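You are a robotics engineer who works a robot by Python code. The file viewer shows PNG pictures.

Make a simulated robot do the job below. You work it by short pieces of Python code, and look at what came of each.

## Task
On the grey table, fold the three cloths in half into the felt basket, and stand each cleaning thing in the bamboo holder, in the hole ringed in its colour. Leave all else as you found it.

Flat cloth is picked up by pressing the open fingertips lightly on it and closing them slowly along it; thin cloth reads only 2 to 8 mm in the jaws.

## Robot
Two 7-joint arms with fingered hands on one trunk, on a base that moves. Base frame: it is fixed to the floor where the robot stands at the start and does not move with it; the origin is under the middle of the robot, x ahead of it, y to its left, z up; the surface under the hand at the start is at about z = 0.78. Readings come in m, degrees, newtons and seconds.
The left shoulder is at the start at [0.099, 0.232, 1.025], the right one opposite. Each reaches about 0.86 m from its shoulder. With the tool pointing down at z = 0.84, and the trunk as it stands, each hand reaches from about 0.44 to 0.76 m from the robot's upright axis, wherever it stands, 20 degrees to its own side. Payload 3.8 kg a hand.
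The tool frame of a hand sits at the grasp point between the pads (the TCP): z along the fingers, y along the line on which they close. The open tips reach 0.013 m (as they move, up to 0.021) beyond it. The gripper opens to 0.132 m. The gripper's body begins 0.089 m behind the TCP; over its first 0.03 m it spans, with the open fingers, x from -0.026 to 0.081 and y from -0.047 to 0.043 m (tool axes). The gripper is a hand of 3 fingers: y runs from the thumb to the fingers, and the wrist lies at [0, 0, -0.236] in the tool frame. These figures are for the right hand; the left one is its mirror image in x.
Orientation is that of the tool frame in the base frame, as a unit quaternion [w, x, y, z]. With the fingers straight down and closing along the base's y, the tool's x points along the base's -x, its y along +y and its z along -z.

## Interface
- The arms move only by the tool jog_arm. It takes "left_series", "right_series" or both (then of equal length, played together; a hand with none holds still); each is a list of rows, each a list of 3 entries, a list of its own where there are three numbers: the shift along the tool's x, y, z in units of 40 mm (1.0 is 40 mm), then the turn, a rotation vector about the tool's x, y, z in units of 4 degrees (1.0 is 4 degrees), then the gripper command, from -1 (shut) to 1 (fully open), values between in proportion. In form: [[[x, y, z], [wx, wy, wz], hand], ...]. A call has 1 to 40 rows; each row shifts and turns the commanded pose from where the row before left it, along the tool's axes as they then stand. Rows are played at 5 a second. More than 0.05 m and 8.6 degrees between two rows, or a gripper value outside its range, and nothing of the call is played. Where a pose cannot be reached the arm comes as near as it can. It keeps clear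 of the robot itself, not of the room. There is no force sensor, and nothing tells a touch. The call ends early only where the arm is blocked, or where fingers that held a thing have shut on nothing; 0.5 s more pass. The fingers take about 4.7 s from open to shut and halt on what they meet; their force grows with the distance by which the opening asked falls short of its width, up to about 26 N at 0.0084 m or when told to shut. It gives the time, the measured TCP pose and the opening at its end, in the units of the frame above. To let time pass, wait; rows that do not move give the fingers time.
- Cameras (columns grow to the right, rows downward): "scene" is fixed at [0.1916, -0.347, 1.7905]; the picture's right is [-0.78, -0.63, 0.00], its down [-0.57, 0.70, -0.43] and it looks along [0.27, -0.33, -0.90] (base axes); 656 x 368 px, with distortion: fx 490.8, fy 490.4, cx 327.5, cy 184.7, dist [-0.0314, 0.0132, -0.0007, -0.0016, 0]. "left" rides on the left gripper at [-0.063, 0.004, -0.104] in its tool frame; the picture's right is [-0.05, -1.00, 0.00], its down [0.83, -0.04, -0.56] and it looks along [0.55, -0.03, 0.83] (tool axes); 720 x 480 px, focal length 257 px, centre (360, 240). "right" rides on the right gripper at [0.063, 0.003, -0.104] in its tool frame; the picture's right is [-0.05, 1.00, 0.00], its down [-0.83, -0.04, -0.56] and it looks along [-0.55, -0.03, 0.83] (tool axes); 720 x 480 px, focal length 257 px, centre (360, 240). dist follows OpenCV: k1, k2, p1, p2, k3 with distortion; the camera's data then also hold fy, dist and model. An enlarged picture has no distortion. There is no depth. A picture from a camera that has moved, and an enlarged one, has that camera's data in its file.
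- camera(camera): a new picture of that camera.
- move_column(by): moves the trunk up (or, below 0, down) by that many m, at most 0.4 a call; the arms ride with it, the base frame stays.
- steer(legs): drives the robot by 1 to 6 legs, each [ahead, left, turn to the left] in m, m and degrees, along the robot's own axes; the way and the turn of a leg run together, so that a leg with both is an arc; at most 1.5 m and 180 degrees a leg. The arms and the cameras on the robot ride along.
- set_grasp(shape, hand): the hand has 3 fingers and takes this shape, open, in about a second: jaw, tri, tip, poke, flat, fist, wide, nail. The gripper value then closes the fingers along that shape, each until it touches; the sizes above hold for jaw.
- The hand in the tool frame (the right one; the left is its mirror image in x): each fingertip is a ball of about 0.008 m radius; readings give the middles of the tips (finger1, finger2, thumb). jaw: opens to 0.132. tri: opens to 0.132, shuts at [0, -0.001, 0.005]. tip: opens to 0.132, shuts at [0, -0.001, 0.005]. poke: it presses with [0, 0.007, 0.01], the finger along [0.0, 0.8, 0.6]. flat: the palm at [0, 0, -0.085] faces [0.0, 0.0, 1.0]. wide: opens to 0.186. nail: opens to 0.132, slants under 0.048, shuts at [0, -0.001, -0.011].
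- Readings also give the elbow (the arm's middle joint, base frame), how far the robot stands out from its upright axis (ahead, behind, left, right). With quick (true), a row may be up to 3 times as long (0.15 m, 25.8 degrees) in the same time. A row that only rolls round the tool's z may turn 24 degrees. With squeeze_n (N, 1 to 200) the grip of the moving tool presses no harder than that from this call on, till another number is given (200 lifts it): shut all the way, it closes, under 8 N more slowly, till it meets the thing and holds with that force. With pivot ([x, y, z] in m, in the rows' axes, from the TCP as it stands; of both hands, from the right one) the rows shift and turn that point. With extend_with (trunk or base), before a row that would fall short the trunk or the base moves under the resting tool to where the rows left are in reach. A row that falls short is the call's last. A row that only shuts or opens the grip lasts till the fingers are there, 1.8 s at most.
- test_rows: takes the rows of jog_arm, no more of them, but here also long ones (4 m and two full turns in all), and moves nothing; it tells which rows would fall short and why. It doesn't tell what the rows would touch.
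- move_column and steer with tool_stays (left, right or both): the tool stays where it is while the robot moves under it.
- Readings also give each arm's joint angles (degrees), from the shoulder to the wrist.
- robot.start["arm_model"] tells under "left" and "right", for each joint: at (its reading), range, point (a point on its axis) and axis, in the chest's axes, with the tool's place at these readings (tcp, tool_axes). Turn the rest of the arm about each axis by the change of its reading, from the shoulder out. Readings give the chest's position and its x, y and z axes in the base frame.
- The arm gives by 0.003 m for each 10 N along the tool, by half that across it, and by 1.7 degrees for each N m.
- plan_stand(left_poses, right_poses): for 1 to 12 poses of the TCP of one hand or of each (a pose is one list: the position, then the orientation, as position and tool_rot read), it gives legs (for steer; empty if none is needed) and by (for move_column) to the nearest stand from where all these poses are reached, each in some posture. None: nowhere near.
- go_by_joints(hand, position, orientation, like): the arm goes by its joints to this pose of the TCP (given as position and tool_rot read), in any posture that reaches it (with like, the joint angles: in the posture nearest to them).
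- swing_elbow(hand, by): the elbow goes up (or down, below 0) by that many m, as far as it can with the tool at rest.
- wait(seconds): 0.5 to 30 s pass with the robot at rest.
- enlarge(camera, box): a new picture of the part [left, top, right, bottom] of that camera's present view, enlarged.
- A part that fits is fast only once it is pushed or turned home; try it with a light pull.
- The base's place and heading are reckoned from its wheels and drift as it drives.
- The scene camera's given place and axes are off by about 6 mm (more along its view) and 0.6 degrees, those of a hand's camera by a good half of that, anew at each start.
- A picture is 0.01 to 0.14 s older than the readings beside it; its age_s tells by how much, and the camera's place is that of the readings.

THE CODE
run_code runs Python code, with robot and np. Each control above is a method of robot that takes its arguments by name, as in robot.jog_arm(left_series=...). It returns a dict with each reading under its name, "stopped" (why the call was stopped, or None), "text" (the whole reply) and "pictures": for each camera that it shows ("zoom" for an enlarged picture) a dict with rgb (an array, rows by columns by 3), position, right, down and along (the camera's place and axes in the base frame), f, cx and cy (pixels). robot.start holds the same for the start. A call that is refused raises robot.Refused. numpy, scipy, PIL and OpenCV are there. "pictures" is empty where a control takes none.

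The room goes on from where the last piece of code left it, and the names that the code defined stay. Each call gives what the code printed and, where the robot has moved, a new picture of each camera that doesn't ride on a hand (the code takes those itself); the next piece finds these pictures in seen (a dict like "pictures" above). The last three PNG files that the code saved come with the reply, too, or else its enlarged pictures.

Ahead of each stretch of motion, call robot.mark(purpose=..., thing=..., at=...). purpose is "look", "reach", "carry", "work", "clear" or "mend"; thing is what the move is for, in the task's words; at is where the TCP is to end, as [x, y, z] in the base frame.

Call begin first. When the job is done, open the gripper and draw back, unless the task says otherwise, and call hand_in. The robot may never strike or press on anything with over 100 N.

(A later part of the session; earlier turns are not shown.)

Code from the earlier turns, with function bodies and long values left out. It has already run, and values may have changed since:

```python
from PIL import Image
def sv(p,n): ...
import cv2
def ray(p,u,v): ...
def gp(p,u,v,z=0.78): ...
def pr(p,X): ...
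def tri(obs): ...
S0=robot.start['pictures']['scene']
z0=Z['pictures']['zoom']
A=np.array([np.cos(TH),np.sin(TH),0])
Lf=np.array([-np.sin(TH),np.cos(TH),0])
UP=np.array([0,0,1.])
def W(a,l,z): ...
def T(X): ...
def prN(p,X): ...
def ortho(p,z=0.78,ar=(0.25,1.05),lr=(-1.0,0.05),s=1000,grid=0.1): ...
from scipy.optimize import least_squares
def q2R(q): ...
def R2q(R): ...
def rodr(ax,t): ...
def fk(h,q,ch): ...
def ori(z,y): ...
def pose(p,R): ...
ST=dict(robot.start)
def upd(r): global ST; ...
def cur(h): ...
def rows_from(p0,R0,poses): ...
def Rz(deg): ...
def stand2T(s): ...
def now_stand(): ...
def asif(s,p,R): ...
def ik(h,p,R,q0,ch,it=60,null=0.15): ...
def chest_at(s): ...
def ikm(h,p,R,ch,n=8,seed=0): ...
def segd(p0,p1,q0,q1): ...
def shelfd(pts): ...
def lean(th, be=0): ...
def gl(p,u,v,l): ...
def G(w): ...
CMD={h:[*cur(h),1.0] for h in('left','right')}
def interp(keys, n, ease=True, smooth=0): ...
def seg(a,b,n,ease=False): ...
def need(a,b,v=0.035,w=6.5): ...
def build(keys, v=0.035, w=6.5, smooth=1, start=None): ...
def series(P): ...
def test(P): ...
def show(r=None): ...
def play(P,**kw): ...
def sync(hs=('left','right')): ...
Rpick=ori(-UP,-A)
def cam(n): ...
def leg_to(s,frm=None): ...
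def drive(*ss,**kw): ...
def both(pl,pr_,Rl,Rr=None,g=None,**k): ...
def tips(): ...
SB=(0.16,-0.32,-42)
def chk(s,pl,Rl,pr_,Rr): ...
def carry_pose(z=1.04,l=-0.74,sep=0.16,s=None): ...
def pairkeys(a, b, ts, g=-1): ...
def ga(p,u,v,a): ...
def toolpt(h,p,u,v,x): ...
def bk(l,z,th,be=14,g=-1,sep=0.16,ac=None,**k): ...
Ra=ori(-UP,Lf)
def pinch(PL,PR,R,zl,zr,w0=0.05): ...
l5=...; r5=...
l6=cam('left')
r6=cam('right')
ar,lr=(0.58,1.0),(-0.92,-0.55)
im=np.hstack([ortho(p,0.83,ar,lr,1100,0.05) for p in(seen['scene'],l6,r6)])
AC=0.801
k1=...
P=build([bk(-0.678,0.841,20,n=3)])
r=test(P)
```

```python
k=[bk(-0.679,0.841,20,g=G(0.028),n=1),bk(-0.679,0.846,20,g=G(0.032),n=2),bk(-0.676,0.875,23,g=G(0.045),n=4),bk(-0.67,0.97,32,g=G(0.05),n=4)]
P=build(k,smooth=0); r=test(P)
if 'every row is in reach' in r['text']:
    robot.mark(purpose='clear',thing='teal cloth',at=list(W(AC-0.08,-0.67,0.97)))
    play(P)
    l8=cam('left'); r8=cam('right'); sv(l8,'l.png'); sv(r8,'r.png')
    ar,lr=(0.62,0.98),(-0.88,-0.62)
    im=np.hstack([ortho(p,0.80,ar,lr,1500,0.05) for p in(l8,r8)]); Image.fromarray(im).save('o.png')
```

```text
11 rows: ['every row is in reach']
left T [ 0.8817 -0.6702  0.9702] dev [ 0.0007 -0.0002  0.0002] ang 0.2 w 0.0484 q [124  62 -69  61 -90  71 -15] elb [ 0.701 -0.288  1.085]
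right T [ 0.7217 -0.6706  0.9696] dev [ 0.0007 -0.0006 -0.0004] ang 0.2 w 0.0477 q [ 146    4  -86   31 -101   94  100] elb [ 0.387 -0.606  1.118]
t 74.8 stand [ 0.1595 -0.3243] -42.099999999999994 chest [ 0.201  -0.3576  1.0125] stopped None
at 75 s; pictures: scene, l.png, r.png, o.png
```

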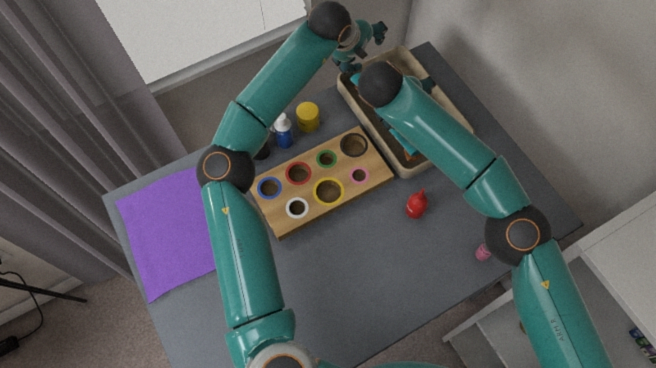

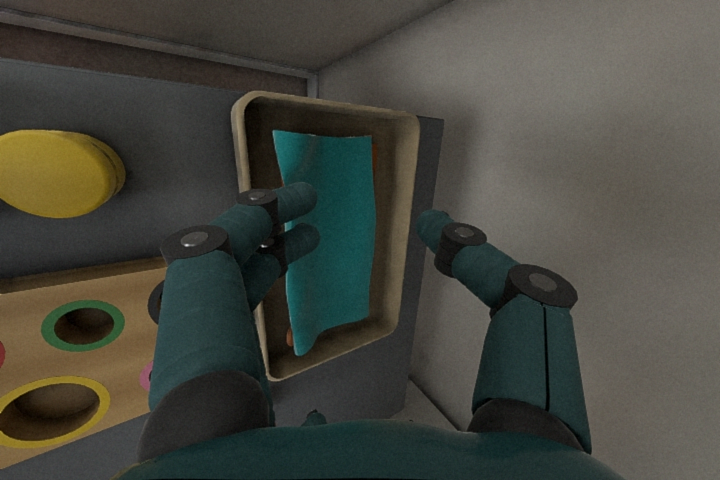

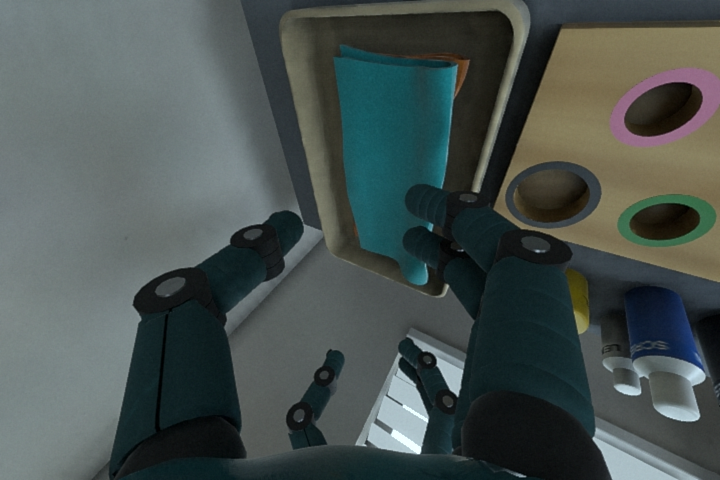

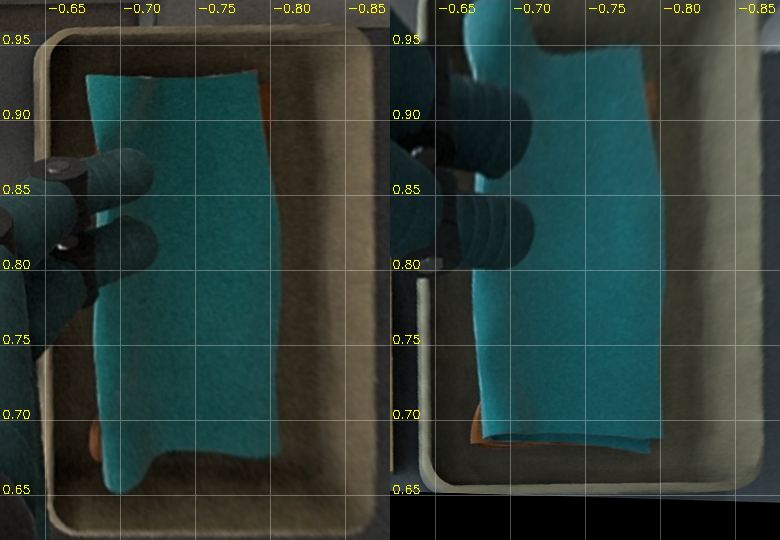

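```python
for a,b in(((274,130),(418,285)),((300,355),(456,66)),((372,137),(361,249)),((369,318),(334,58))): 
    X,e=tri([(l8,*a),(r8,*b)]); print(T(X),e)
zr=robot.enlarge(camera='right',box=[320,20,500,140])['pictures']['zoom']; sv(zr,'r.png')
for S3 in ((0.17,-0.17,0),(0.17,-0.10,-10),(0.16,-0.05,-15)):
  for z in(0.9,0.795):
    chk(S3,W(0.797,-0.09,z),Rpick,W(0.797,-0.25,z),Rpick)
for S3 in((0.17,-0.05,-25),(0.19,-0.1,-20)):
    chk(S3,W(0.877,-0.17,0.795),Ra,W(0.717,-0.17,0.795),Ra)
```

```text
[ 0.9283 -0.6697  0.8389] [0.0015, 0.0015]
[ 0.6838 -0.6803  0.8308] [0.0056, 0.0056]
[ 0.9303 -0.7757  0.8194] [0.0027, 0.0027]
[ 0.6866 -0.7937  0.8143] [0.0028, 0.0028]
err 0.000 0.000 [135.  44. -89.  63. -72.  92.  48.] [135.  44. -89.  63. -72.  92.  48.] arms 0.160 shelf 0.313 elb [ 0.58 -0.45  1.12]
err 0.000 0.000 [125.  43. -88.  68. -79.  84.  51.] [125.  43. -88.  68. -79.  84.  51.] arms 0.160 shelf 0.309 elb [ 0.59 -0.46  1.06]
err 0.000 0.000 [135.  51. -88.  71. -72.  92.  58.] [136.  34. -89.  49. -71.  93.  34.] arms 0.160 shelf 0.363 elb [ 0.54 -0.39  1.11]
err 0.000 0.000 [124.  50. -88.  75. -79.  83.  61.] [126.  34. -88.  55. -78.  85.  38.] arms 0.160 shelf 0.354 elb [ 0.54 -0.41  1.05]
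err 0.000 0.000 [134.  50. -89.  68. -72.  92.  61.] [136.  25. -89.  31. -73.  96.  20.] arms 0.160 shelf 0.416 elb [ 0.51 -0.33  1.1 ]
err 0.000 0.000 [124.  50. -88.  72. -79.  83.  63.] [126.  26. -88.  40. -78.  87.  25.] arms 0.160 shelf 0.401 elb [ 0.52 -0.35  1.04]
err 0.000 0.000 [122.  45. -88.  47. -78.  86. -37.] [132.  17. -90.  58. -74.  82. 133.] arms 0.118 shelf 0.397 elb [ 0.48 -0.35  1.06]
err 0.000 0.000 [123.  48. -88.  57. -78.  85. -34.] [134.  21. -92.  69. -73.  79. 144.] arms 0.123 shelf 0.358 elb [ 0.52 -0.39  1.08]
at 75 s; pictures: r.png
```

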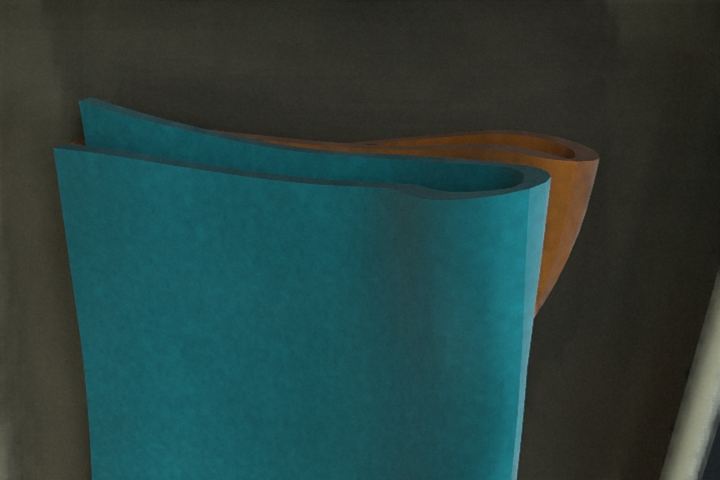

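```python
S3=(0.16,-0.09,-12)
R20=rodr(Lf,np.radians(-20))@Rpick
pl,Rl=asif(S3,W(0.797,-0.09,0.96),R20); pr_,Rr=asif(S3,W(0.797,-0.25,0.96),R20)
x,y,hd=ST['robot x, y, heading']; sn=(*T([x,y,0])[:2],hd+21.3)
chk(sn,pl,Rl,pr_,Rr); print(T(pl),T(pr_))
a=(CMD['left'][0],CMD['left'][1],CMD['right'][0],CMD['right'][1])
P=build(pairkeys(a,(pl,Rl,pr_,Rr),np.linspace(0,1,9)[1:],g=G(0.05)),w=8); r=test(P)
```

```text
err 0.000 0.000 [138.  59. -83.  88. -88.  90.  71.] [137.  44. -80.  71. -87.  85.  47.] arms 0.160 shelf 0.062 elb [ 0.27 -0.8   1.13]
[ 0.7106 -0.6438  0.96  ] [ 0.6304 -0.7822  0.96  ]
8 rows: ['every row is in reach']
at 75 s; pictures: scene
```

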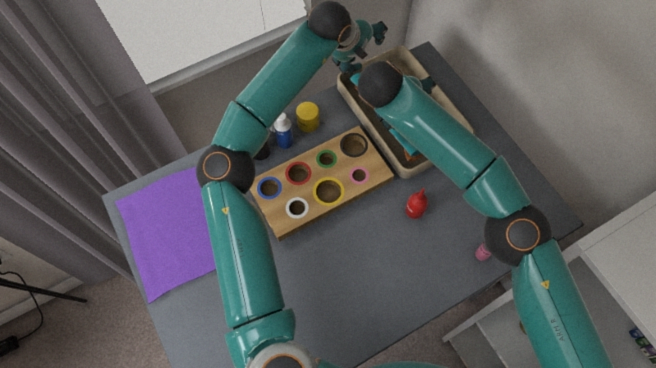

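```python
S3=(0.13,-0.17,0)
chk(S3,W(0.797,-0.09,0.795),Rpick,W(0.797,-0.25,0.795),Rpick); chk(S3,W(0.797,-0.09,0.88),Rpick,W(0.797,-0.25,0.88),Rpick)
robot.mark(purpose='reach',thing='purple cloth',at=list(W(0.797,-0.25,0.88)))
drive((0.115,-0.25,-22),S3)
a=(CMD['left'][0],CMD['left'][1],CMD['right'][0],CMD['right'][1])
P=build(pairkeys(a,(W(0.797,-0.092,0.88),Rpick,W(0.797,-0.252,0.88),Rpick),np.linspace(0,1,11)[1:],g=G(0.05)),w=8); r=test(P)
if 'every row is in reach' in r['text']:
    play(P)
    l9=cam('left'); r9=cam('right'); sv(l9,'l.png'); sv(r9,'r.png')
    im=np.hstack([ortho(p,0.783,(0.62,0.98),(-0.36,0.0),1500,0.05) for p in (l9,r9)]); Image.fromarray(im).save('o.png')
```

```text
err 0.000 0.000 [125.  36. -88.  50. -78.  85.  41.] [125.  36. -88.  50. -78.  85.  41.] arms 0.160 shelf 0.318 elb [ 0.55 -0.42  1.05]
err 0.000 0.000 [133.  36. -90.  46. -73.  92.  38.] [133.  36. -90.  46. -73.  92.  38.] arms 0.160 shelf 0.322 elb [ 0.55 -0.41  1.09]
[[-0.078  0.04  20.1  ]
 [-0.001  0.082 22.   ]]
left T [ 0.9238 -0.1226  0.97  ] dev [0. 0. 0.] ang 0.0 w 0.0484 q [124  62 -69  61 -90  71 -15] elb [0.569 0.107 1.085]
right T [ 0.7876 -0.2073  0.9697] dev [0. 0. 0.] ang 0.0 w 0.0479 q [ 146    4  -86   32 -101   94  100] elb [ 0.469 -0.329  1.118]
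t 80.2 stand [ 0.1267 -0.2016] -10.5 chest [ 0.1804 -0.2145  1.0126] stopped stopped in leg 2: the robot was blocked (the scanner: something stands in the base's way); the commanded pose is now the measured one
10 rows: ['right hand would fall short: row 8, 9, 10 (row 8: the arm is stretched; short by 0.003 m and 2.0 degrees; no clear posture reaches the last pose from here; it does with the base 0.1 m ahead and 0.0 to the left; it does with the tool turned by [-11.0, -28.0, 0.0] degrees about the base axes; with extend_with the robot looks for a place from which the rows are in reach)']
at 80 s; pictures: scene
```

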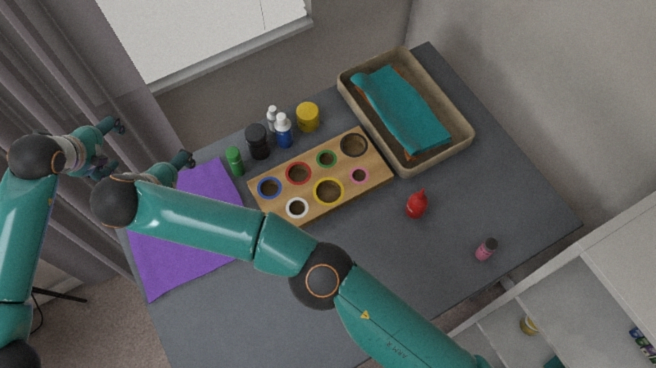

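```python
l9=cam('left'); r9=cam('right'); sv(l9,'l.png'); sv(r9,'r.png')
p,R=cur('left'); print([T(p+R@np.array(t)) for t in ST['left_fingertips']],T(l9['position']),ST['stands out'])
```

```text
[array([ 0.9206, -0.0936,  0.951 ]), array([ 0.9032, -0.1092,  0.9455]), array([ 0.941 , -0.1484,  0.9846])] [ 0.9203 -0.0491  1.0672] [0.8, 0.29, 0.46, 0.31]
at 80 s; pictures: l.png, r.png
```

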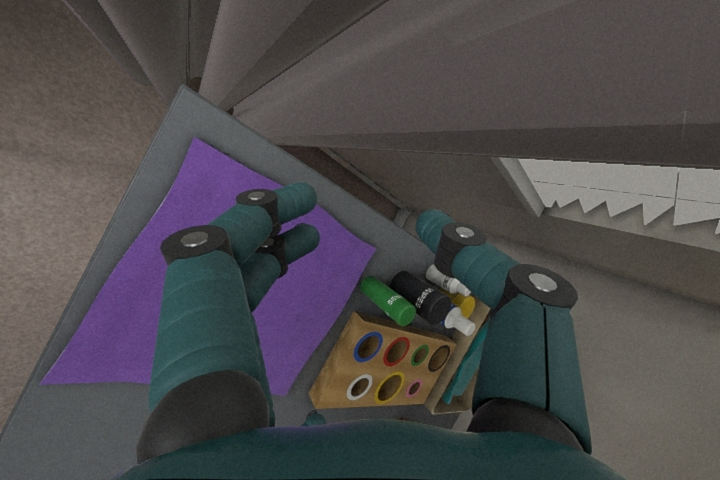

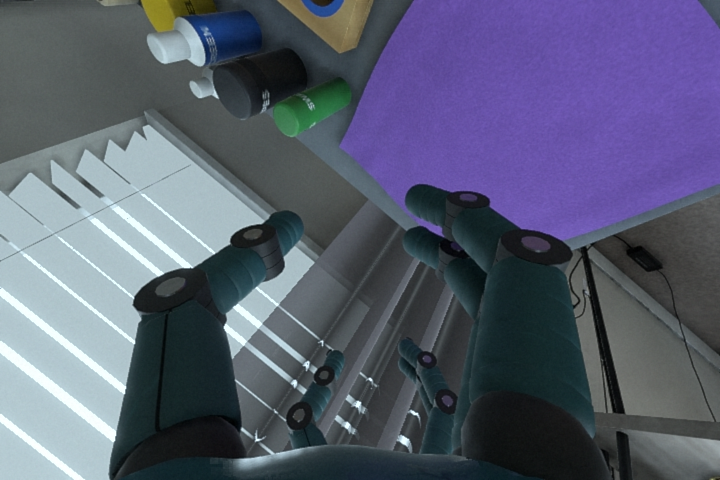

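```python
S3=(0.132,-0.21,0)
chk(S3,W(0.797,-0.09,0.795),Rpick,W(0.797,-0.25,0.795),Rpick)
pl,Rl=asif(S3,W(0.797,-0.092,0.905),Rpick); pr_,Rr=asif(S3,W(0.797,-0.252,0.905),Rpick); print(T(pl),T(pr_))
a=(CMD['left'][0],CMD['left'][1],CMD['right'][0],CMD['right'][1])
P=build(pairkeys(a,(pl,Rl,pr_,Rr),np.linspace(0,1,11)[1:],g=G(0.05)),w=8); r=test(P)
if 'every row is in reach' in r['text']:
    robot.mark(purpose='reach',thing='purple cloth',at=list(W(0.797,-0.252,0.905)))
    play(P); drive(S3)
    l9=cam('left'); r9=cam('right'); sv(l9,'l.png'); sv(r9,'r.png')
    im=np.hstack([ortho(p,0.783,(0.62,0.98),(-0.36,0.0),1500,0.05) for p in (l9,r9)]); Image.fromarray(im).save('o.png')
```

```text
err 0.000 0.000 [124.  42. -88.  56. -78.  85.  40.] [126.  29. -88.  44. -78.  86.  41.] arms 0.160 shelf 0.284 elb [ 0.55 -0.42  1.05]
[ 0.802  -0.2067  0.905 ] [ 0.7729 -0.364   0.905 ]
10 rows: ['every row is in reach']
left T [ 0.8017 -0.207   0.9052] dev [-0.0004 -0.0003  0.0002] ang 0.2 w 0.0484 q [129  41 -76  50 -83 100  38] elb [ 0.585 -0.009  1.087]
right T [ 0.7723 -0.3643  0.905 ] dev [-0.0006 -0.0003  0.    ] ang 0.0 w 0.0479 q [132  29 -76  38 -84 100  39] elb [ 0.501 -0.478  1.088]
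t 82.9 stand [ 0.1267 -0.2016] -10.5 chest [ 0.1804 -0.2145  1.0126] stopped None
[[ 0.006 -0.008 10.5  ]]
left T [ 0.7967 -0.0941  0.9051] dev [0. 0. 0.] ang 0.0 w 0.0484 q [129  41 -76  50 -83 100  38] elb [0.548 0.062 1.087]
right T [ 0.7967 -0.2541  0.9051] dev [0. 0. 0.] ang 0.0 w 0.0479 q [132  29 -76  38 -84 100  39] elb [ 0.55  -0.414  1.088]
t 84.1 stand [ 0.1328 -0.2132] 0.1999999999999993 chest [ 0.1871 -0.2135  1.0127] stopped None
at 84 s; pictures: scene, l.png, r.png, o.png
```

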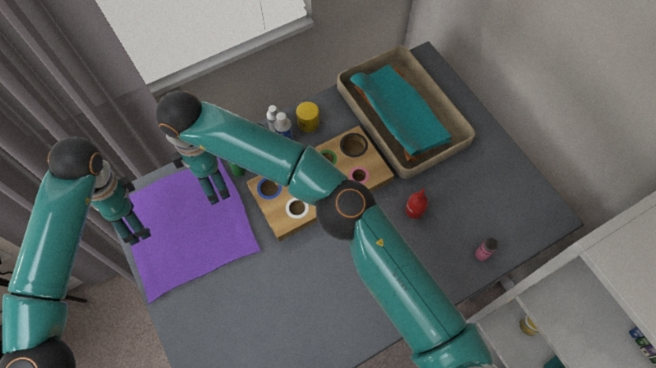

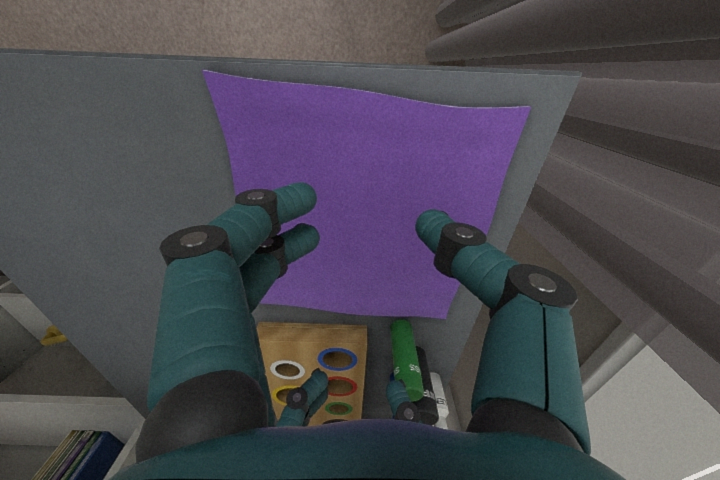

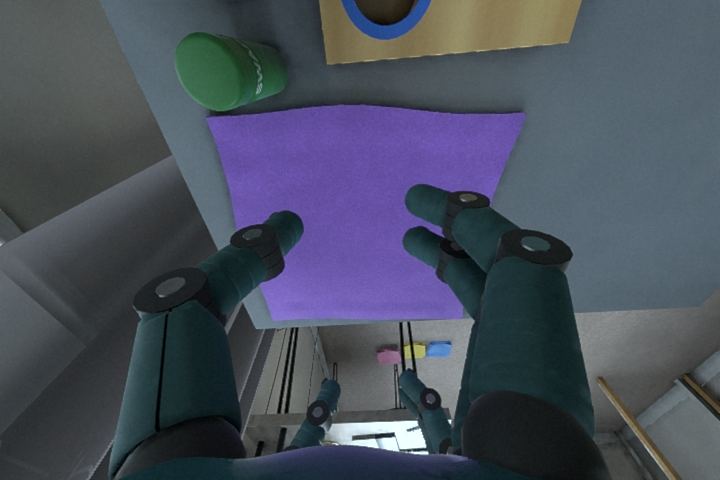

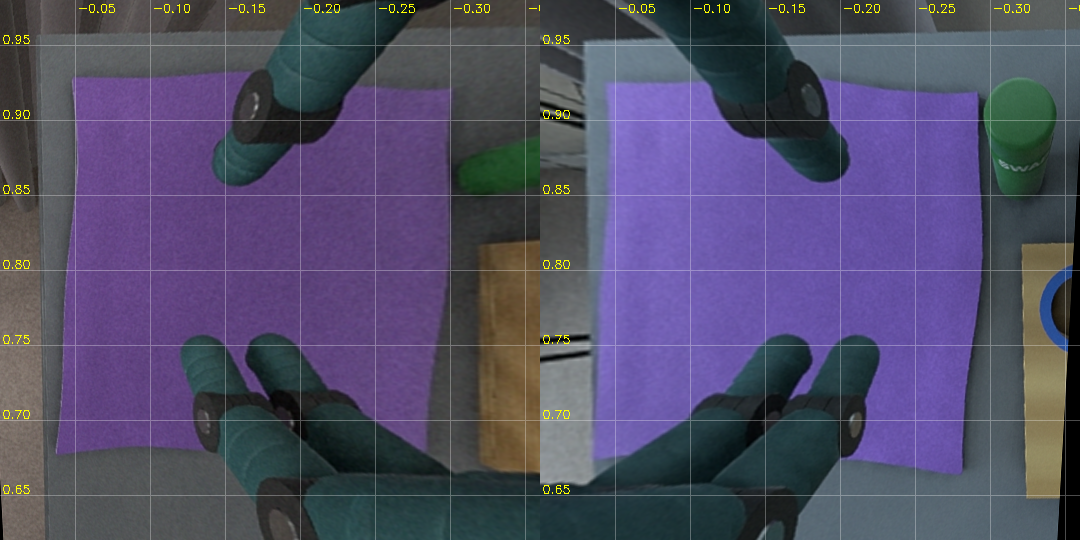

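```python
Rt=Rz(-3)@Rpick
PL,PR=np.array([0.8035,-0.088]),np.array([0.794,-0.248]); g=G(0.05)
P=build([both(W(*PL,0.81),W(*PR,0.81),Rt,g=g,n=5),both(W(*PL,0.795),W(*PR,0.7935),Rt,g=g,n=4)]); r=test(P)
if 'every row is in reach' in r['text']:
    robot.mark(purpose='reach',thing='purple cloth',at=list(W(*PR,0.794)))
    play(P); tips()
```

```text
9 rows: ['every row is in reach']
left T [ 0.8033 -0.0875  0.7984] dev [-0.0002  0.0005  0.0034] ang 0.4 w 0.0491 q [119  42 -77  54 -87  90  36] elb [0.553 0.077 1.032]
right T [ 0.7931 -0.2471  0.7967] dev [-0.0009  0.0009  0.0032] ang 0.2 w 0.0493 q [122  29 -78  46 -86  90  47] elb [ 0.558 -0.432  1.032]
t 86.4 stand [ 0.1328 -0.2131] 0.1999999999999993 chest [ 0.1863 -0.2135  1.0127] stopped None
left [[-0.0116, 0.0324, 0.0052], [0.0118, 0.0321, 0.0051], [0.0, -0.034, 0.004]]
right [[0.0125, 0.0318, 0.0049], [-0.0116, 0.0328, 0.0046], [-0.0001, -0.0335, 0.004]]
at 86 s; pictures: scene
```

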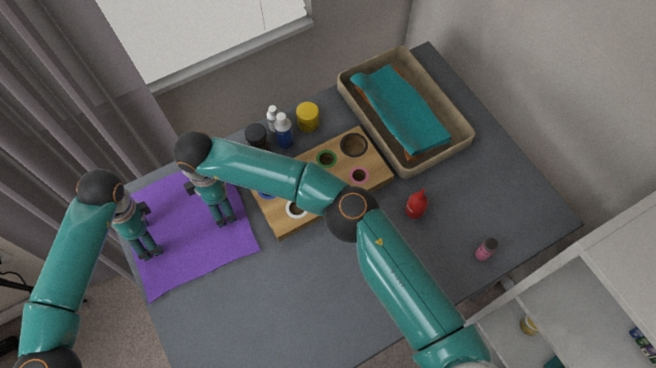

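```python
robot.mark(purpose='work',thing='purple cloth',at=list(W(*PR,0.794)))
pinch(PL,PR,Rt,0.7955,0.794)
l10=cam('left'); r10=cam('right'); sv(l10,'l.png'); sv(r10,'r.png')
im=np.hstack([ortho(p,0.783,(0.62,0.98),(-0.36,0.0),1500,0.05) for p in (l10,r10)]); Image.fromarray(im).save('o.png')
```

```text
left T [ 0.8037 -0.0875  0.7968] dev [0.0002 0.0005 0.0013] ang 0.4 w 0.0124 q [119  42 -77  54 -87  90  36] elb [0.553 0.077 1.031]
right T [ 0.7934 -0.2473  0.7953] dev [-0.0006  0.0007  0.0013] ang 0.2 w 0.011 q [122  29 -78  46 -86  90  47] elb [ 0.558 -0.432  1.031]
t 91.1 stand [ 0.1328 -0.2131] 0.1999999999999993 chest [ 0.1868 -0.2134  1.0125] stopped None
left [[-0.0124, 0.0094, 0.0029], [0.0122, 0.0095, 0.0026], [0.0, -0.008, 0.0]]
right [[0.0119, 0.0077, 0.0026], [-0.0119, 0.009, 0.0035], [-0.0003, -0.0081, 0.0005]]
at 91 s; pictures: scene, l.png, r.png, o.png
```

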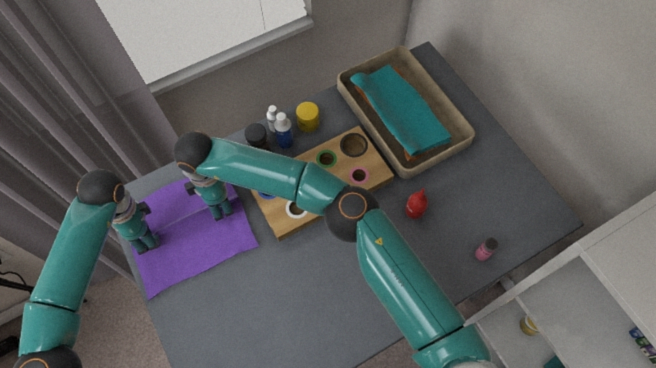

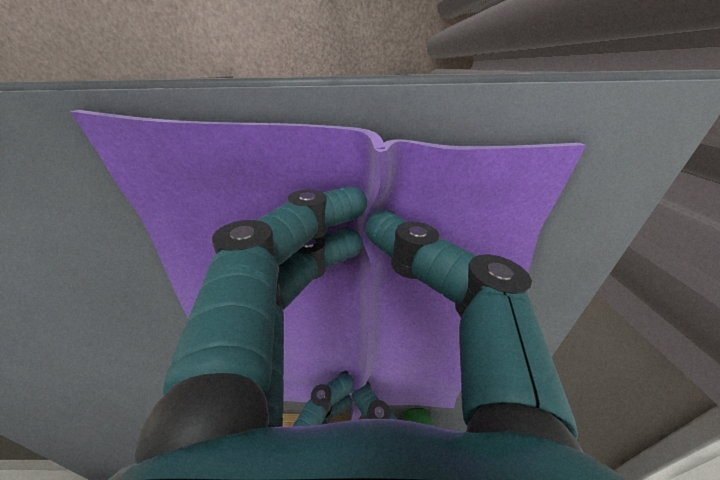

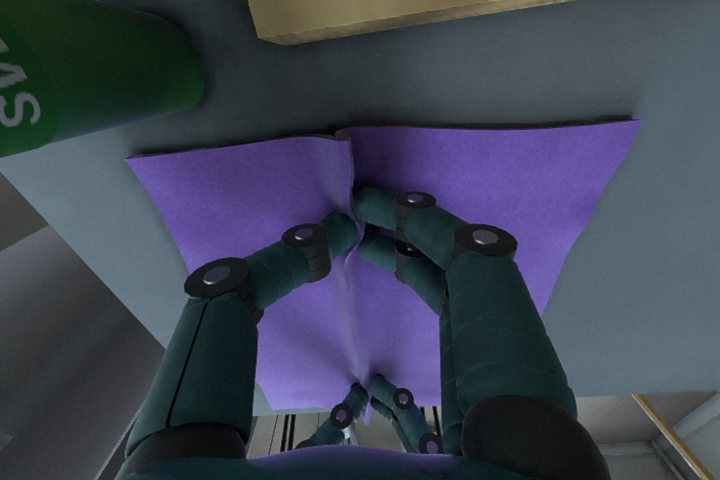

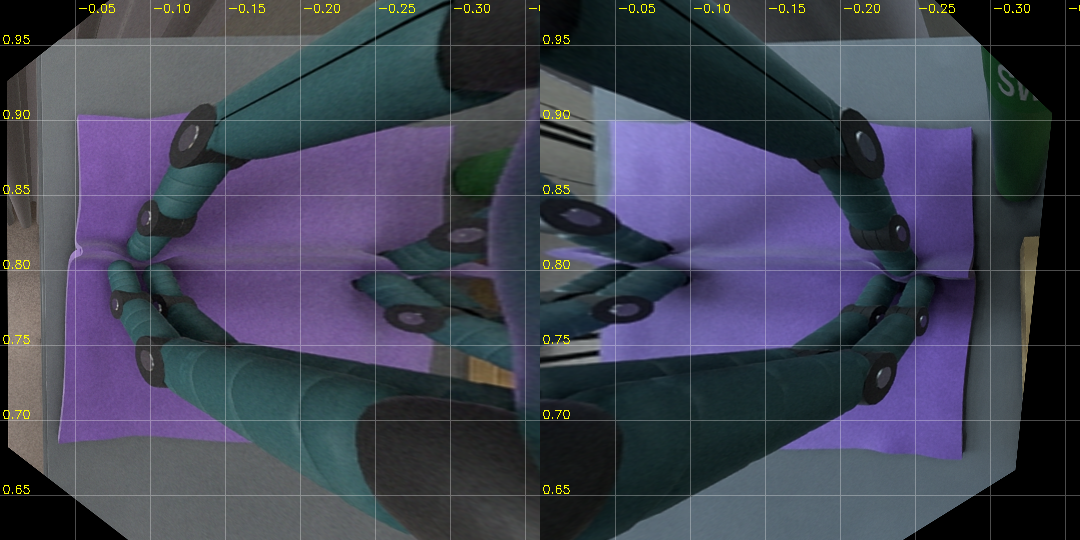

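```python
R8=rodr(Lf,np.radians(-8))@Rt
a=(W(PL[0]-0.008,PL[1],0.925),R8,W(PR[0]-0.008,PR[1],0.925),R8)
pl,Rl=asif(SB,W(0.815,-0.68,1.035),lean(43,10)); pr_,Rr=asif(SB,W(0.655,-0.68,1.035),lean(43,10)); b=(pl,Rl,pr_,Rr)
chk(SB,W(0.815,-0.68,1.035),lean(43,10),W(0.655,-0.68,1.035),lean(43,10))
keys=[both(W(*PL,0.815),W(*PR,0.815),Rt,g=-1,n=4),both(a[0],a[2],a[1],g=-1,n=7)]+pairkeys(a,b,np.linspace(0,1,13)[1:])
P=build(keys,v=0.045,w=8); r=test(P); print(T(b[0]),T(b[2]))
if 'every row is in reach' in r['text']:
    robot.mark(purpose='work',thing='purple cloth',at=list(b[2]))
    play(P); tips()
    l5=cam('left'); r5=cam('right'); sv(l5,'l.png'); sv(r5,'r.png')
```

```text
err 0.000 0.000 [124.  67. -62.  76. -87.  68.  -5.] [155.  18. -93.  60. -97. 101. 112.] arms 0.155 shelf 0.146 elb [ 0.34 -0.65  1.19]
23 rows: ['every row is in reach']
[ 0.8598 -0.0398  1.035 ] [ 0.7413 -0.1473  1.035 ]
left T [ 0.8595 -0.0391  1.0356] dev [-0.0003  0.0008  0.0006] ang 0.3 w 0.0101 q [123  68 -60  77 -88  68  -4] elb [0.492 0.203 1.091]
right T [ 0.7407 -0.1468  1.0351] dev [-0.0006  0.0005  0.0001] ang 0.2 w 0.0072 q [ 151   18  -85   60 -104  106  111] elb [ 0.502 -0.336  1.169]
t 96.2 stand [ 0.1328 -0.2131] 0.1999999999999993 chest [ 0.1871 -0.2134  1.0124] stopped None
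left [[-0.0114, 0.0077, 0.0027], [0.0114, 0.0093, 0.003], [0.0001, -0.0074, 0.0009]]
right [[0.012, 0.0069, 0.0034], [-0.0118, 0.0082, 0.0033], [-0.0004, -0.0064, 0.001]]
at 96 s; pictures: scene, l.png, r.png
```

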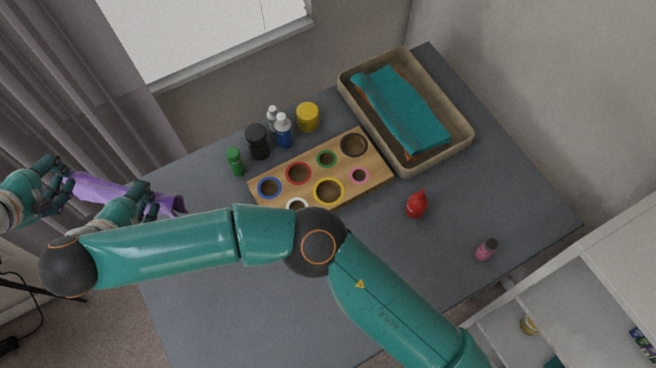

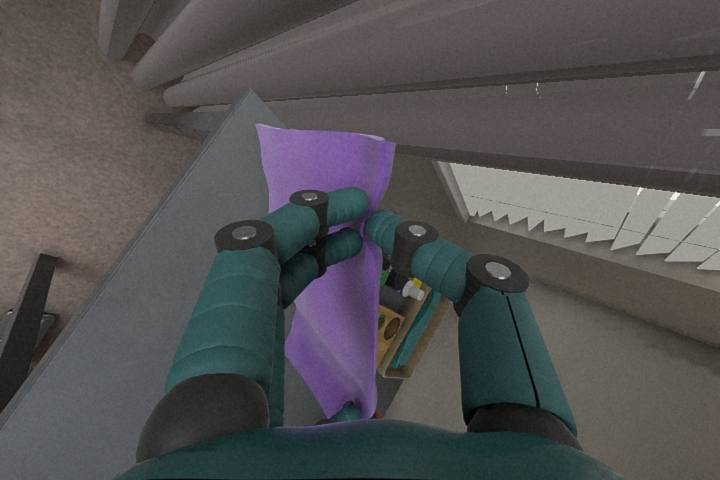

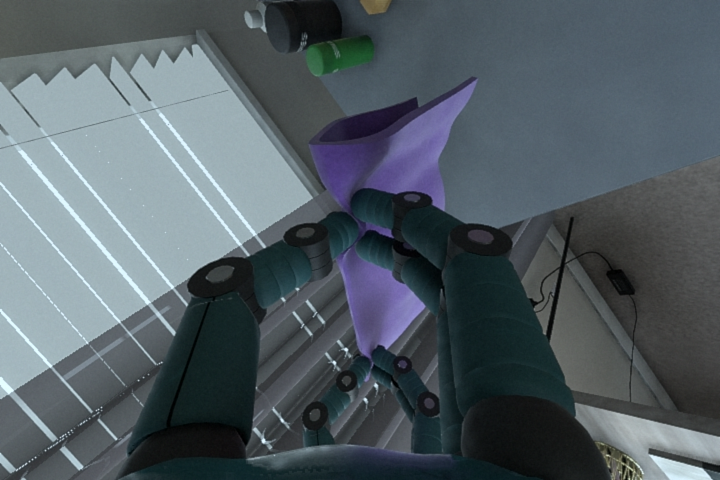

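```python
robot.mark(purpose='carry',thing='purple cloth',at=list(W(0.655,-0.68,1.035)))
r=drive(SB)
l6=cam('left'); r6=cam('right'); sv(l6,'l.png'); sv(r6,'r.png')
ar,lr=(0.58,1.0),(-0.92,-0.55)
im=np.hstack([ortho(p,0.83,ar,lr,1100,0.05) for p in(S0,l6,r6)]); Image.fromarray(im).save('o.png')
```

```text
[[  0.065  -0.092 -42.2  ]]
left T [ 0.822  -0.6706  1.0352] dev [0. 0. 0.] ang 0.0 w 0.0094 q [123  68 -60  77 -88  68  -4] elb [ 0.705 -0.246  1.091]
right T [ 0.662  -0.6728  1.035 ] dev [0. 0. 0.] ang 0.0 w 0.007 q [ 151   18  -85   60 -104  106  111] elb [ 0.358 -0.657  1.169]
t 98.9 stand [ 0.1614 -0.3222] -41.400000000000006 chest [ 0.202  -0.3576  1.0124] stopped None
at 99 s; pictures: scene, l.png, r.png, o.png
```

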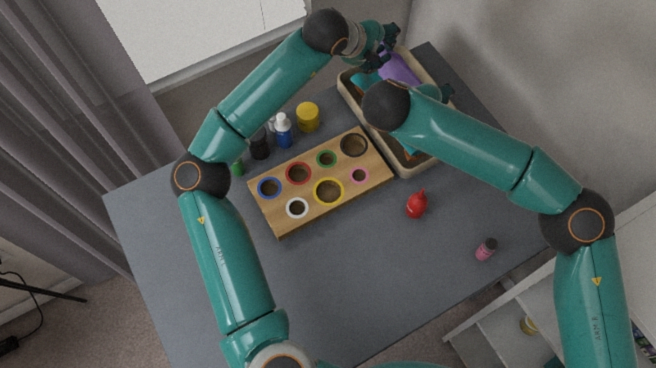

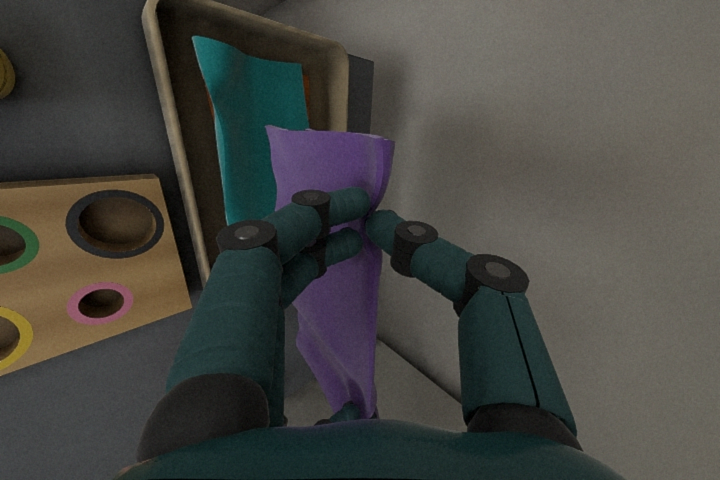

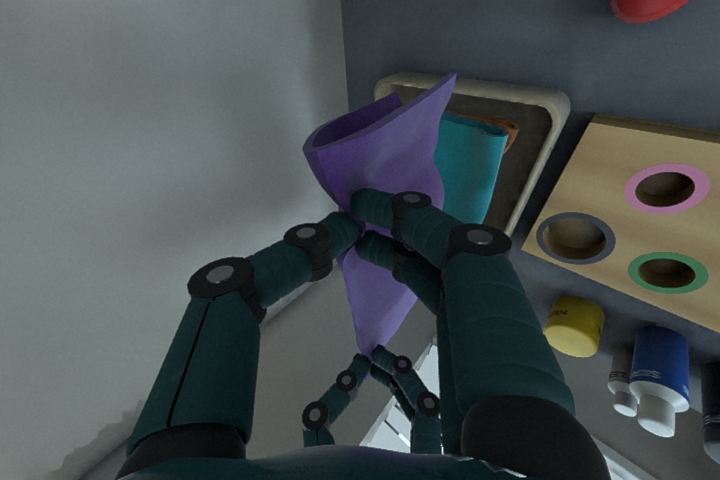

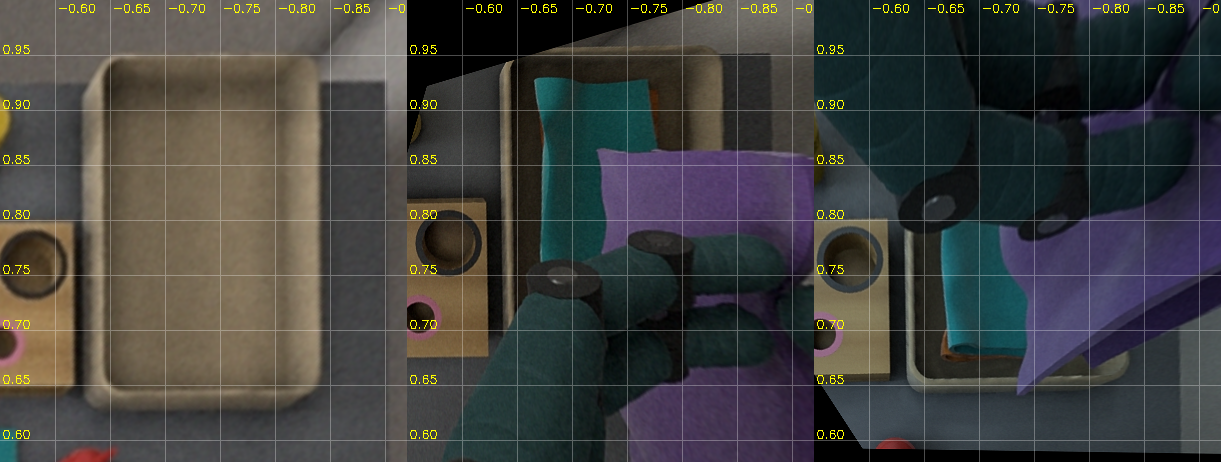

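```python
AC=0.801
k1=[bk(-0.745,1.0,43,n=5),bk(-0.77,0.95,40,n=3),bk(-0.77,0.928,38,n=2),bk(-0.746,0.908,35,n=3),bk(-0.722,0.886,30,n=3),bk(-0.70,0.866,25,n=3),bk(-0.686,0.855,22,n=2)]
P=build(k1); r=test(P)
if 'every row is in reach' in r['text']:
    robot.mark(purpose='carry',thing='purple cloth',at=list(W(AC-0.08,-0.686,0.855)))
    play(P)
    l7=cam('left'); r7=cam('right'); sv(l7,'l.png'); sv(r7,'r.png')
```

```text
21 rows: ['every row is in reach']
left T [ 0.8808 -0.6863  0.8555] dev [-0.0002 -0.0003  0.0005] ang 0.4 w 0.009 q [118  51 -70  52 -96  70 -17] elb [ 0.691 -0.333  1.039]
right T [ 0.7207 -0.6867  0.8551] dev [-0.0003 -0.0007  0.0001] ang 0.1 w 0.0068 q [ 133   13  -83   45 -103   87  108] elb [ 0.387 -0.671  1.064]
t 106.4 stand [ 0.1613 -0.3223] -41.400000000000006 chest [ 0.2019 -0.3575  1.0125] stopped None
at 106 s; pictures: scene, l.png, r.png
```

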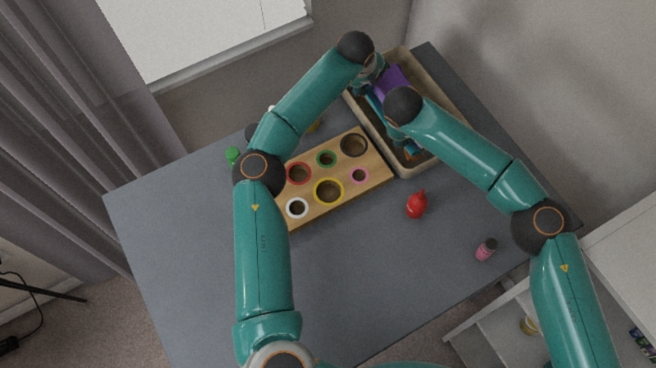

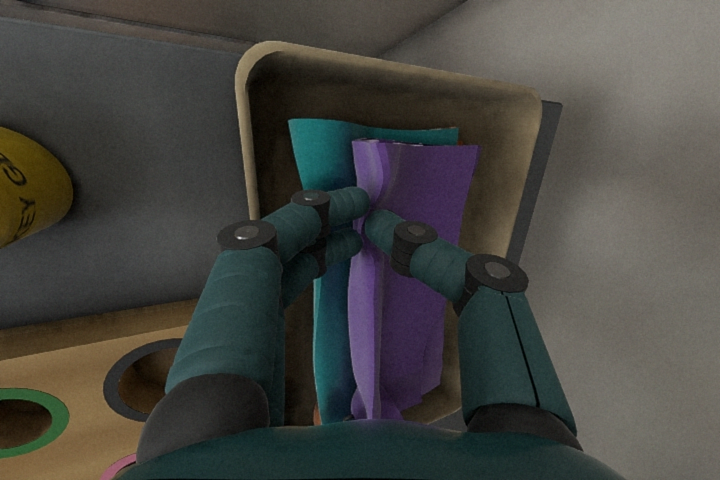

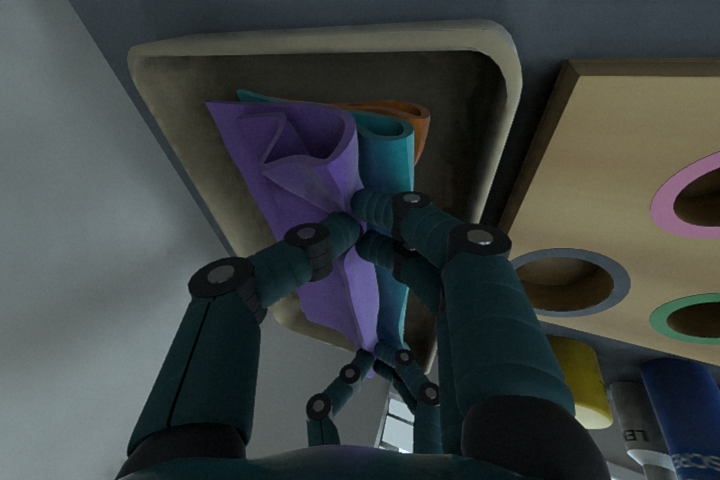

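```python
zr=robot.enlarge(camera='right',box=[190,75,440,245])['pictures']['zoom']; sv(zr,'r.png')
zl=robot.enlarge(camera='left',box=[280,100,500,440])['pictures']['zoom']; sv(zl,'l.png')
print(T(tri([(l7,439,385),(r7,206,102)])[0]),T(gp(l7,479,146,0.815)),T(gp(r7,206,102,0.815)),T(gp(r7,241,116,0.82)))
```

```text
[ 0.6858 -0.8056  0.8111] [ 0.9225 -0.7936  0.815 ] [ 0.6841 -0.7988  0.815 ] [ 0.6882 -0.7702  0.82  ]
at 106 s; pictures: r.png, l.png
```

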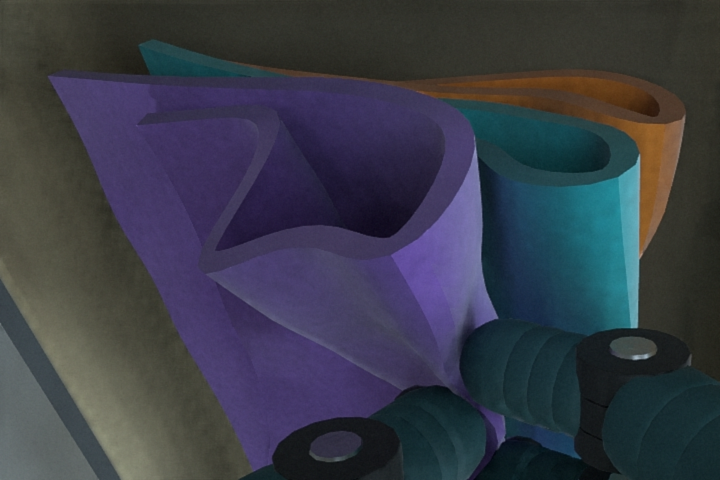

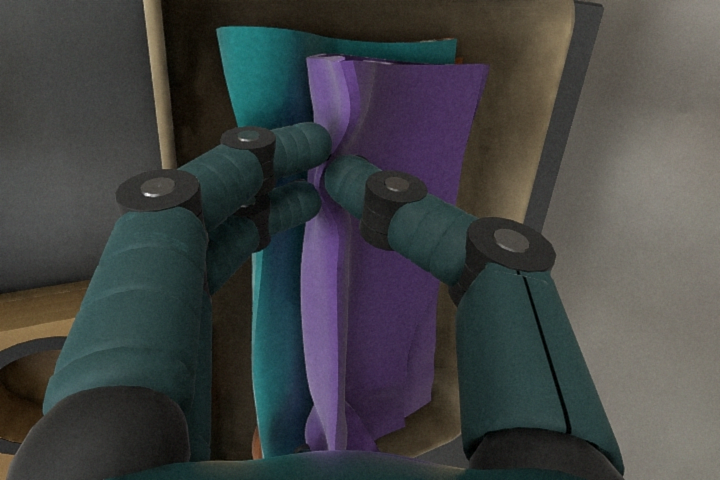

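```python
k=[bk(-0.684,0.855,22,g=G(0.028),n=1),bk(-0.684,0.86,22,g=G(0.032),n=2),bk(-0.68,0.888,24,g=G(0.045),n=4),bk(-0.675,0.96,30,g=G(0.05),n=3)]
P=build(k,smooth=0); r=test(P)
if 'every row is in reach' in r['text']:
    robot.mark(purpose='clear',thing='purple cloth',at=list(W(AC-0.08,-0.675,0.96)))
    play(P)
    l8=cam('left'); r8=cam('right'); sv(l8,'l.png')
    zr=robot.enlarge(camera='right',box=[270,0,540,300])['pictures']['zoom']; sv(zr,'r.png')
    ar,lr=(0.62,0.98),(-0.88,-0.62)
    im=np.hstack([ortho(p,0.82,ar,lr,1500,0.05) for p in(l8,r8)]); Image.fromarray(im).save('o.png')
```

```text
10 rows: ['every row is in reach']
left T [ 0.8813 -0.6751  0.96  ] dev [ 0.0003 -0.0001  0.    ] ang 0.2 w 0.0491 q [123  58 -66  58 -93  73 -16] elb [ 0.697 -0.301  1.077]
right T [ 0.7204 -0.6749  0.9604] dev [-0.0006  0.0001  0.0004] ang 0.3 w 0.0493 q [ 144    8  -83   36 -102   95  102] elb [ 0.389 -0.626  1.114]
t 108.9 stand [ 0.1614 -0.3222] -41.400000000000006 chest [ 0.202  -0.3574  1.0124] stopped None
at 109 s; pictures: scene, l.png, r.png, o.png
```

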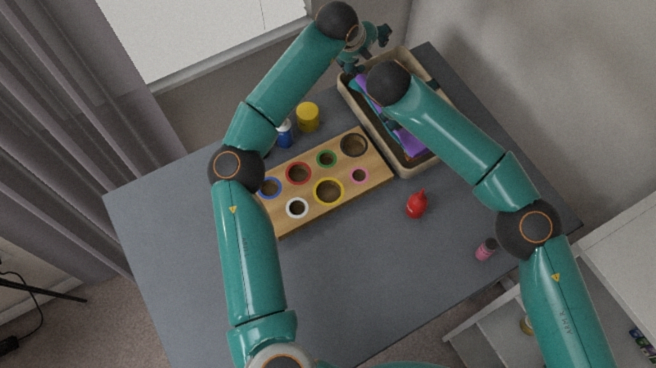

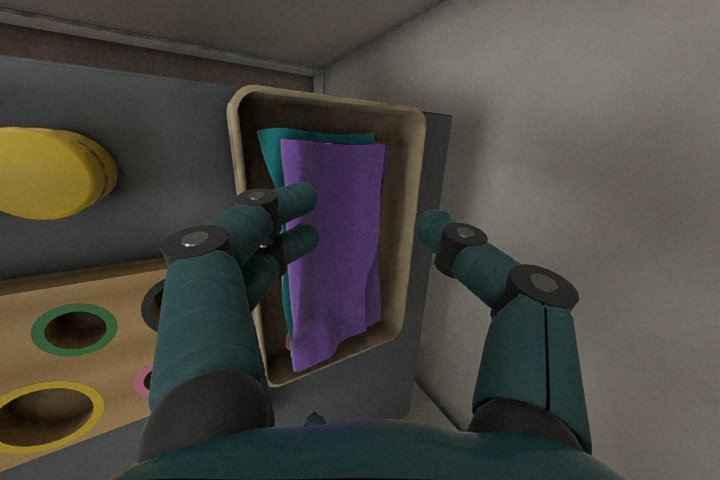

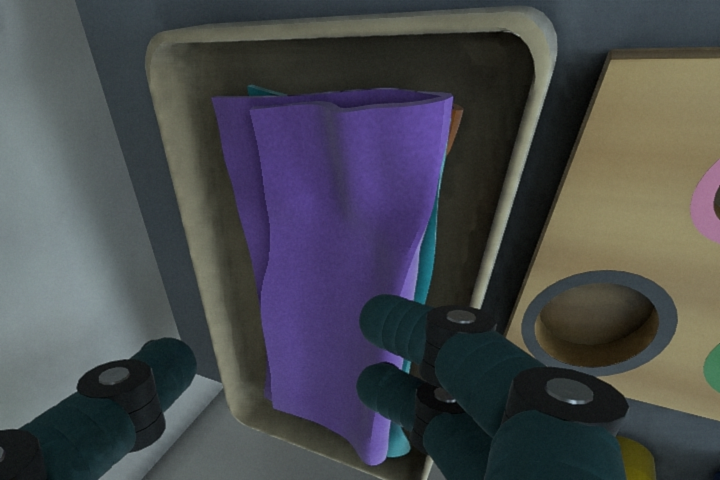

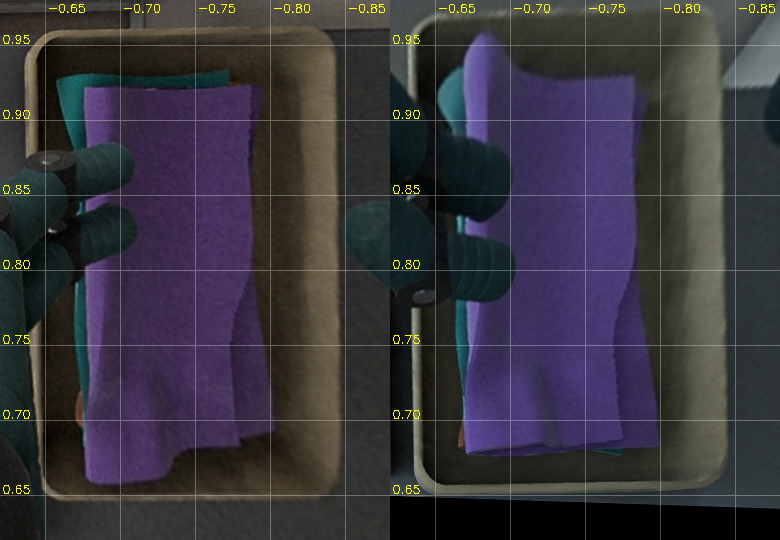

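```python
def circfit(P):
    M=np.c_[2*P,np.ones(len(P))]; c=np.linalg.lstsq(M,(P**2).sum(1),rcond=None)[0]; return c[:2],np.sqrt(c[2]+c[:2]@c[:2])
def sample(p,X):
    u,v=prN(p,X); im=np.asarray(p['rgb']).astype(np.float32)
    out=cv2.remap(im,u.astype(np.float32),v.astype(np.float32),cv2.INTER_LINEAR,borderValue=(np.nan,)*3,borderMode=cv2.BORDER_CONSTANT); return out
def edgefit(p,c,r,z,win=0.004,it=3,angs=None,fixr=False,tol=0.0007):
    # fit a horizontal circle (table coords) to colour edges
    c=np.array(c,float); an=np.radians(np.arange(0,360,4) if angs is None else np.array(angs))
    for k in range(it):
        w=win if k==0 else max(win/2,0.0015)
        rr=r+np.arange(-w,w,0.0001)
        pts=c[None,None]+rr[None,:,None]*np.stack([np.cos(an),np.sin(an)],1)[:,None]
        X=pts[...,0:1]*A+pts[...,1:2]*Lf+UP*z
        s=sample(p,X); from scipy.ndimage import gaussian_filter1d
        gr=np.linalg.norm(gaussian_filter1d(s,4,axis=1,order=1,mode='nearest'),axis=2)
        ok=np.isfinite(gr).all(1); gr=np.nan_to_num(gr); j=gr.argmax(1); ok&=(j>1)&(j<len(rr)-2); ok&=gr.max(1)>0.3*np.median(gr.max(1)[ok])
        Q=pts[np.arange(len(an)),j][ok]
        f=(lambda x:np.linalg.norm(Q-x[:2],axis=1)-(r if fixr else x[2]))
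        x=least_squares(f,[*c,r],loss='cauchy',f_scale=0.0003).x; c=x[:2]; r=r if fixr else x[2]
    n=(np.abs(f(x))<tol).sum(); return c,r,int(n)
HZ=0.81
H0={}
for n,(uv,ro,ri) in dict(blue=((239,243),0.0275,0.021),red=((311,207),0.0295,0.023),green=((381,171),0.023,0.0165),black=((449,136),0.032,0.026),white=((308,292),0.024,0.0175),yellow=((386,251),0.034,0.028),pink=((462,212),0.0215,0.015)).items():
    c=T(gp(z0,*uv,HZ))[:2]; c1,r1_,n1=edgefit(z0,c,ro,HZ,win=0.003); c2,r2_,n2=edgefit(z0,c1,r1_-0.006,HZ,win=0.003)
    H0[n]=(c1,r1_,r2_); print(n,c1,round(r1_,4),n1,c2,round(r2_,4),n2)
Image.fromarray(ortho(z0,HZ,(0.62,0.85),(-0.66,-0.30),2500,0.05)).save('o.png')
lB=cam('left'); rB=cam('right'); sv(rB,'r.png')
```

```text
blue [ 0.7668 -0.3684] 0.0275 90 [ 0.7669 -0.3685] 0.0208 90
red [ 0.7673 -0.441 ] 0.0296 90 [ 0.7675 -0.4412] 0.0229 89
green [ 0.7678 -0.5137] 0.0236 90 [ 0.768  -0.5139] 0.0169 90
black [ 0.7684 -0.5865] 0.0326 90 [ 0.7684 -0.5867] 0.0261 84
white [ 0.6947 -0.3989] 0.0247 90 [ 0.6947 -0.399 ] 0.0178 90
yellow [ 0.6952 -0.4777] 0.0348 90 [ 0.6952 -0.4777] 0.0279 90
pink [ 0.6958 -0.5565] 0.0222 90 [ 0.6957 -0.5566] 0.0153 90
at 109 s; pictures: o.png, r.png
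```

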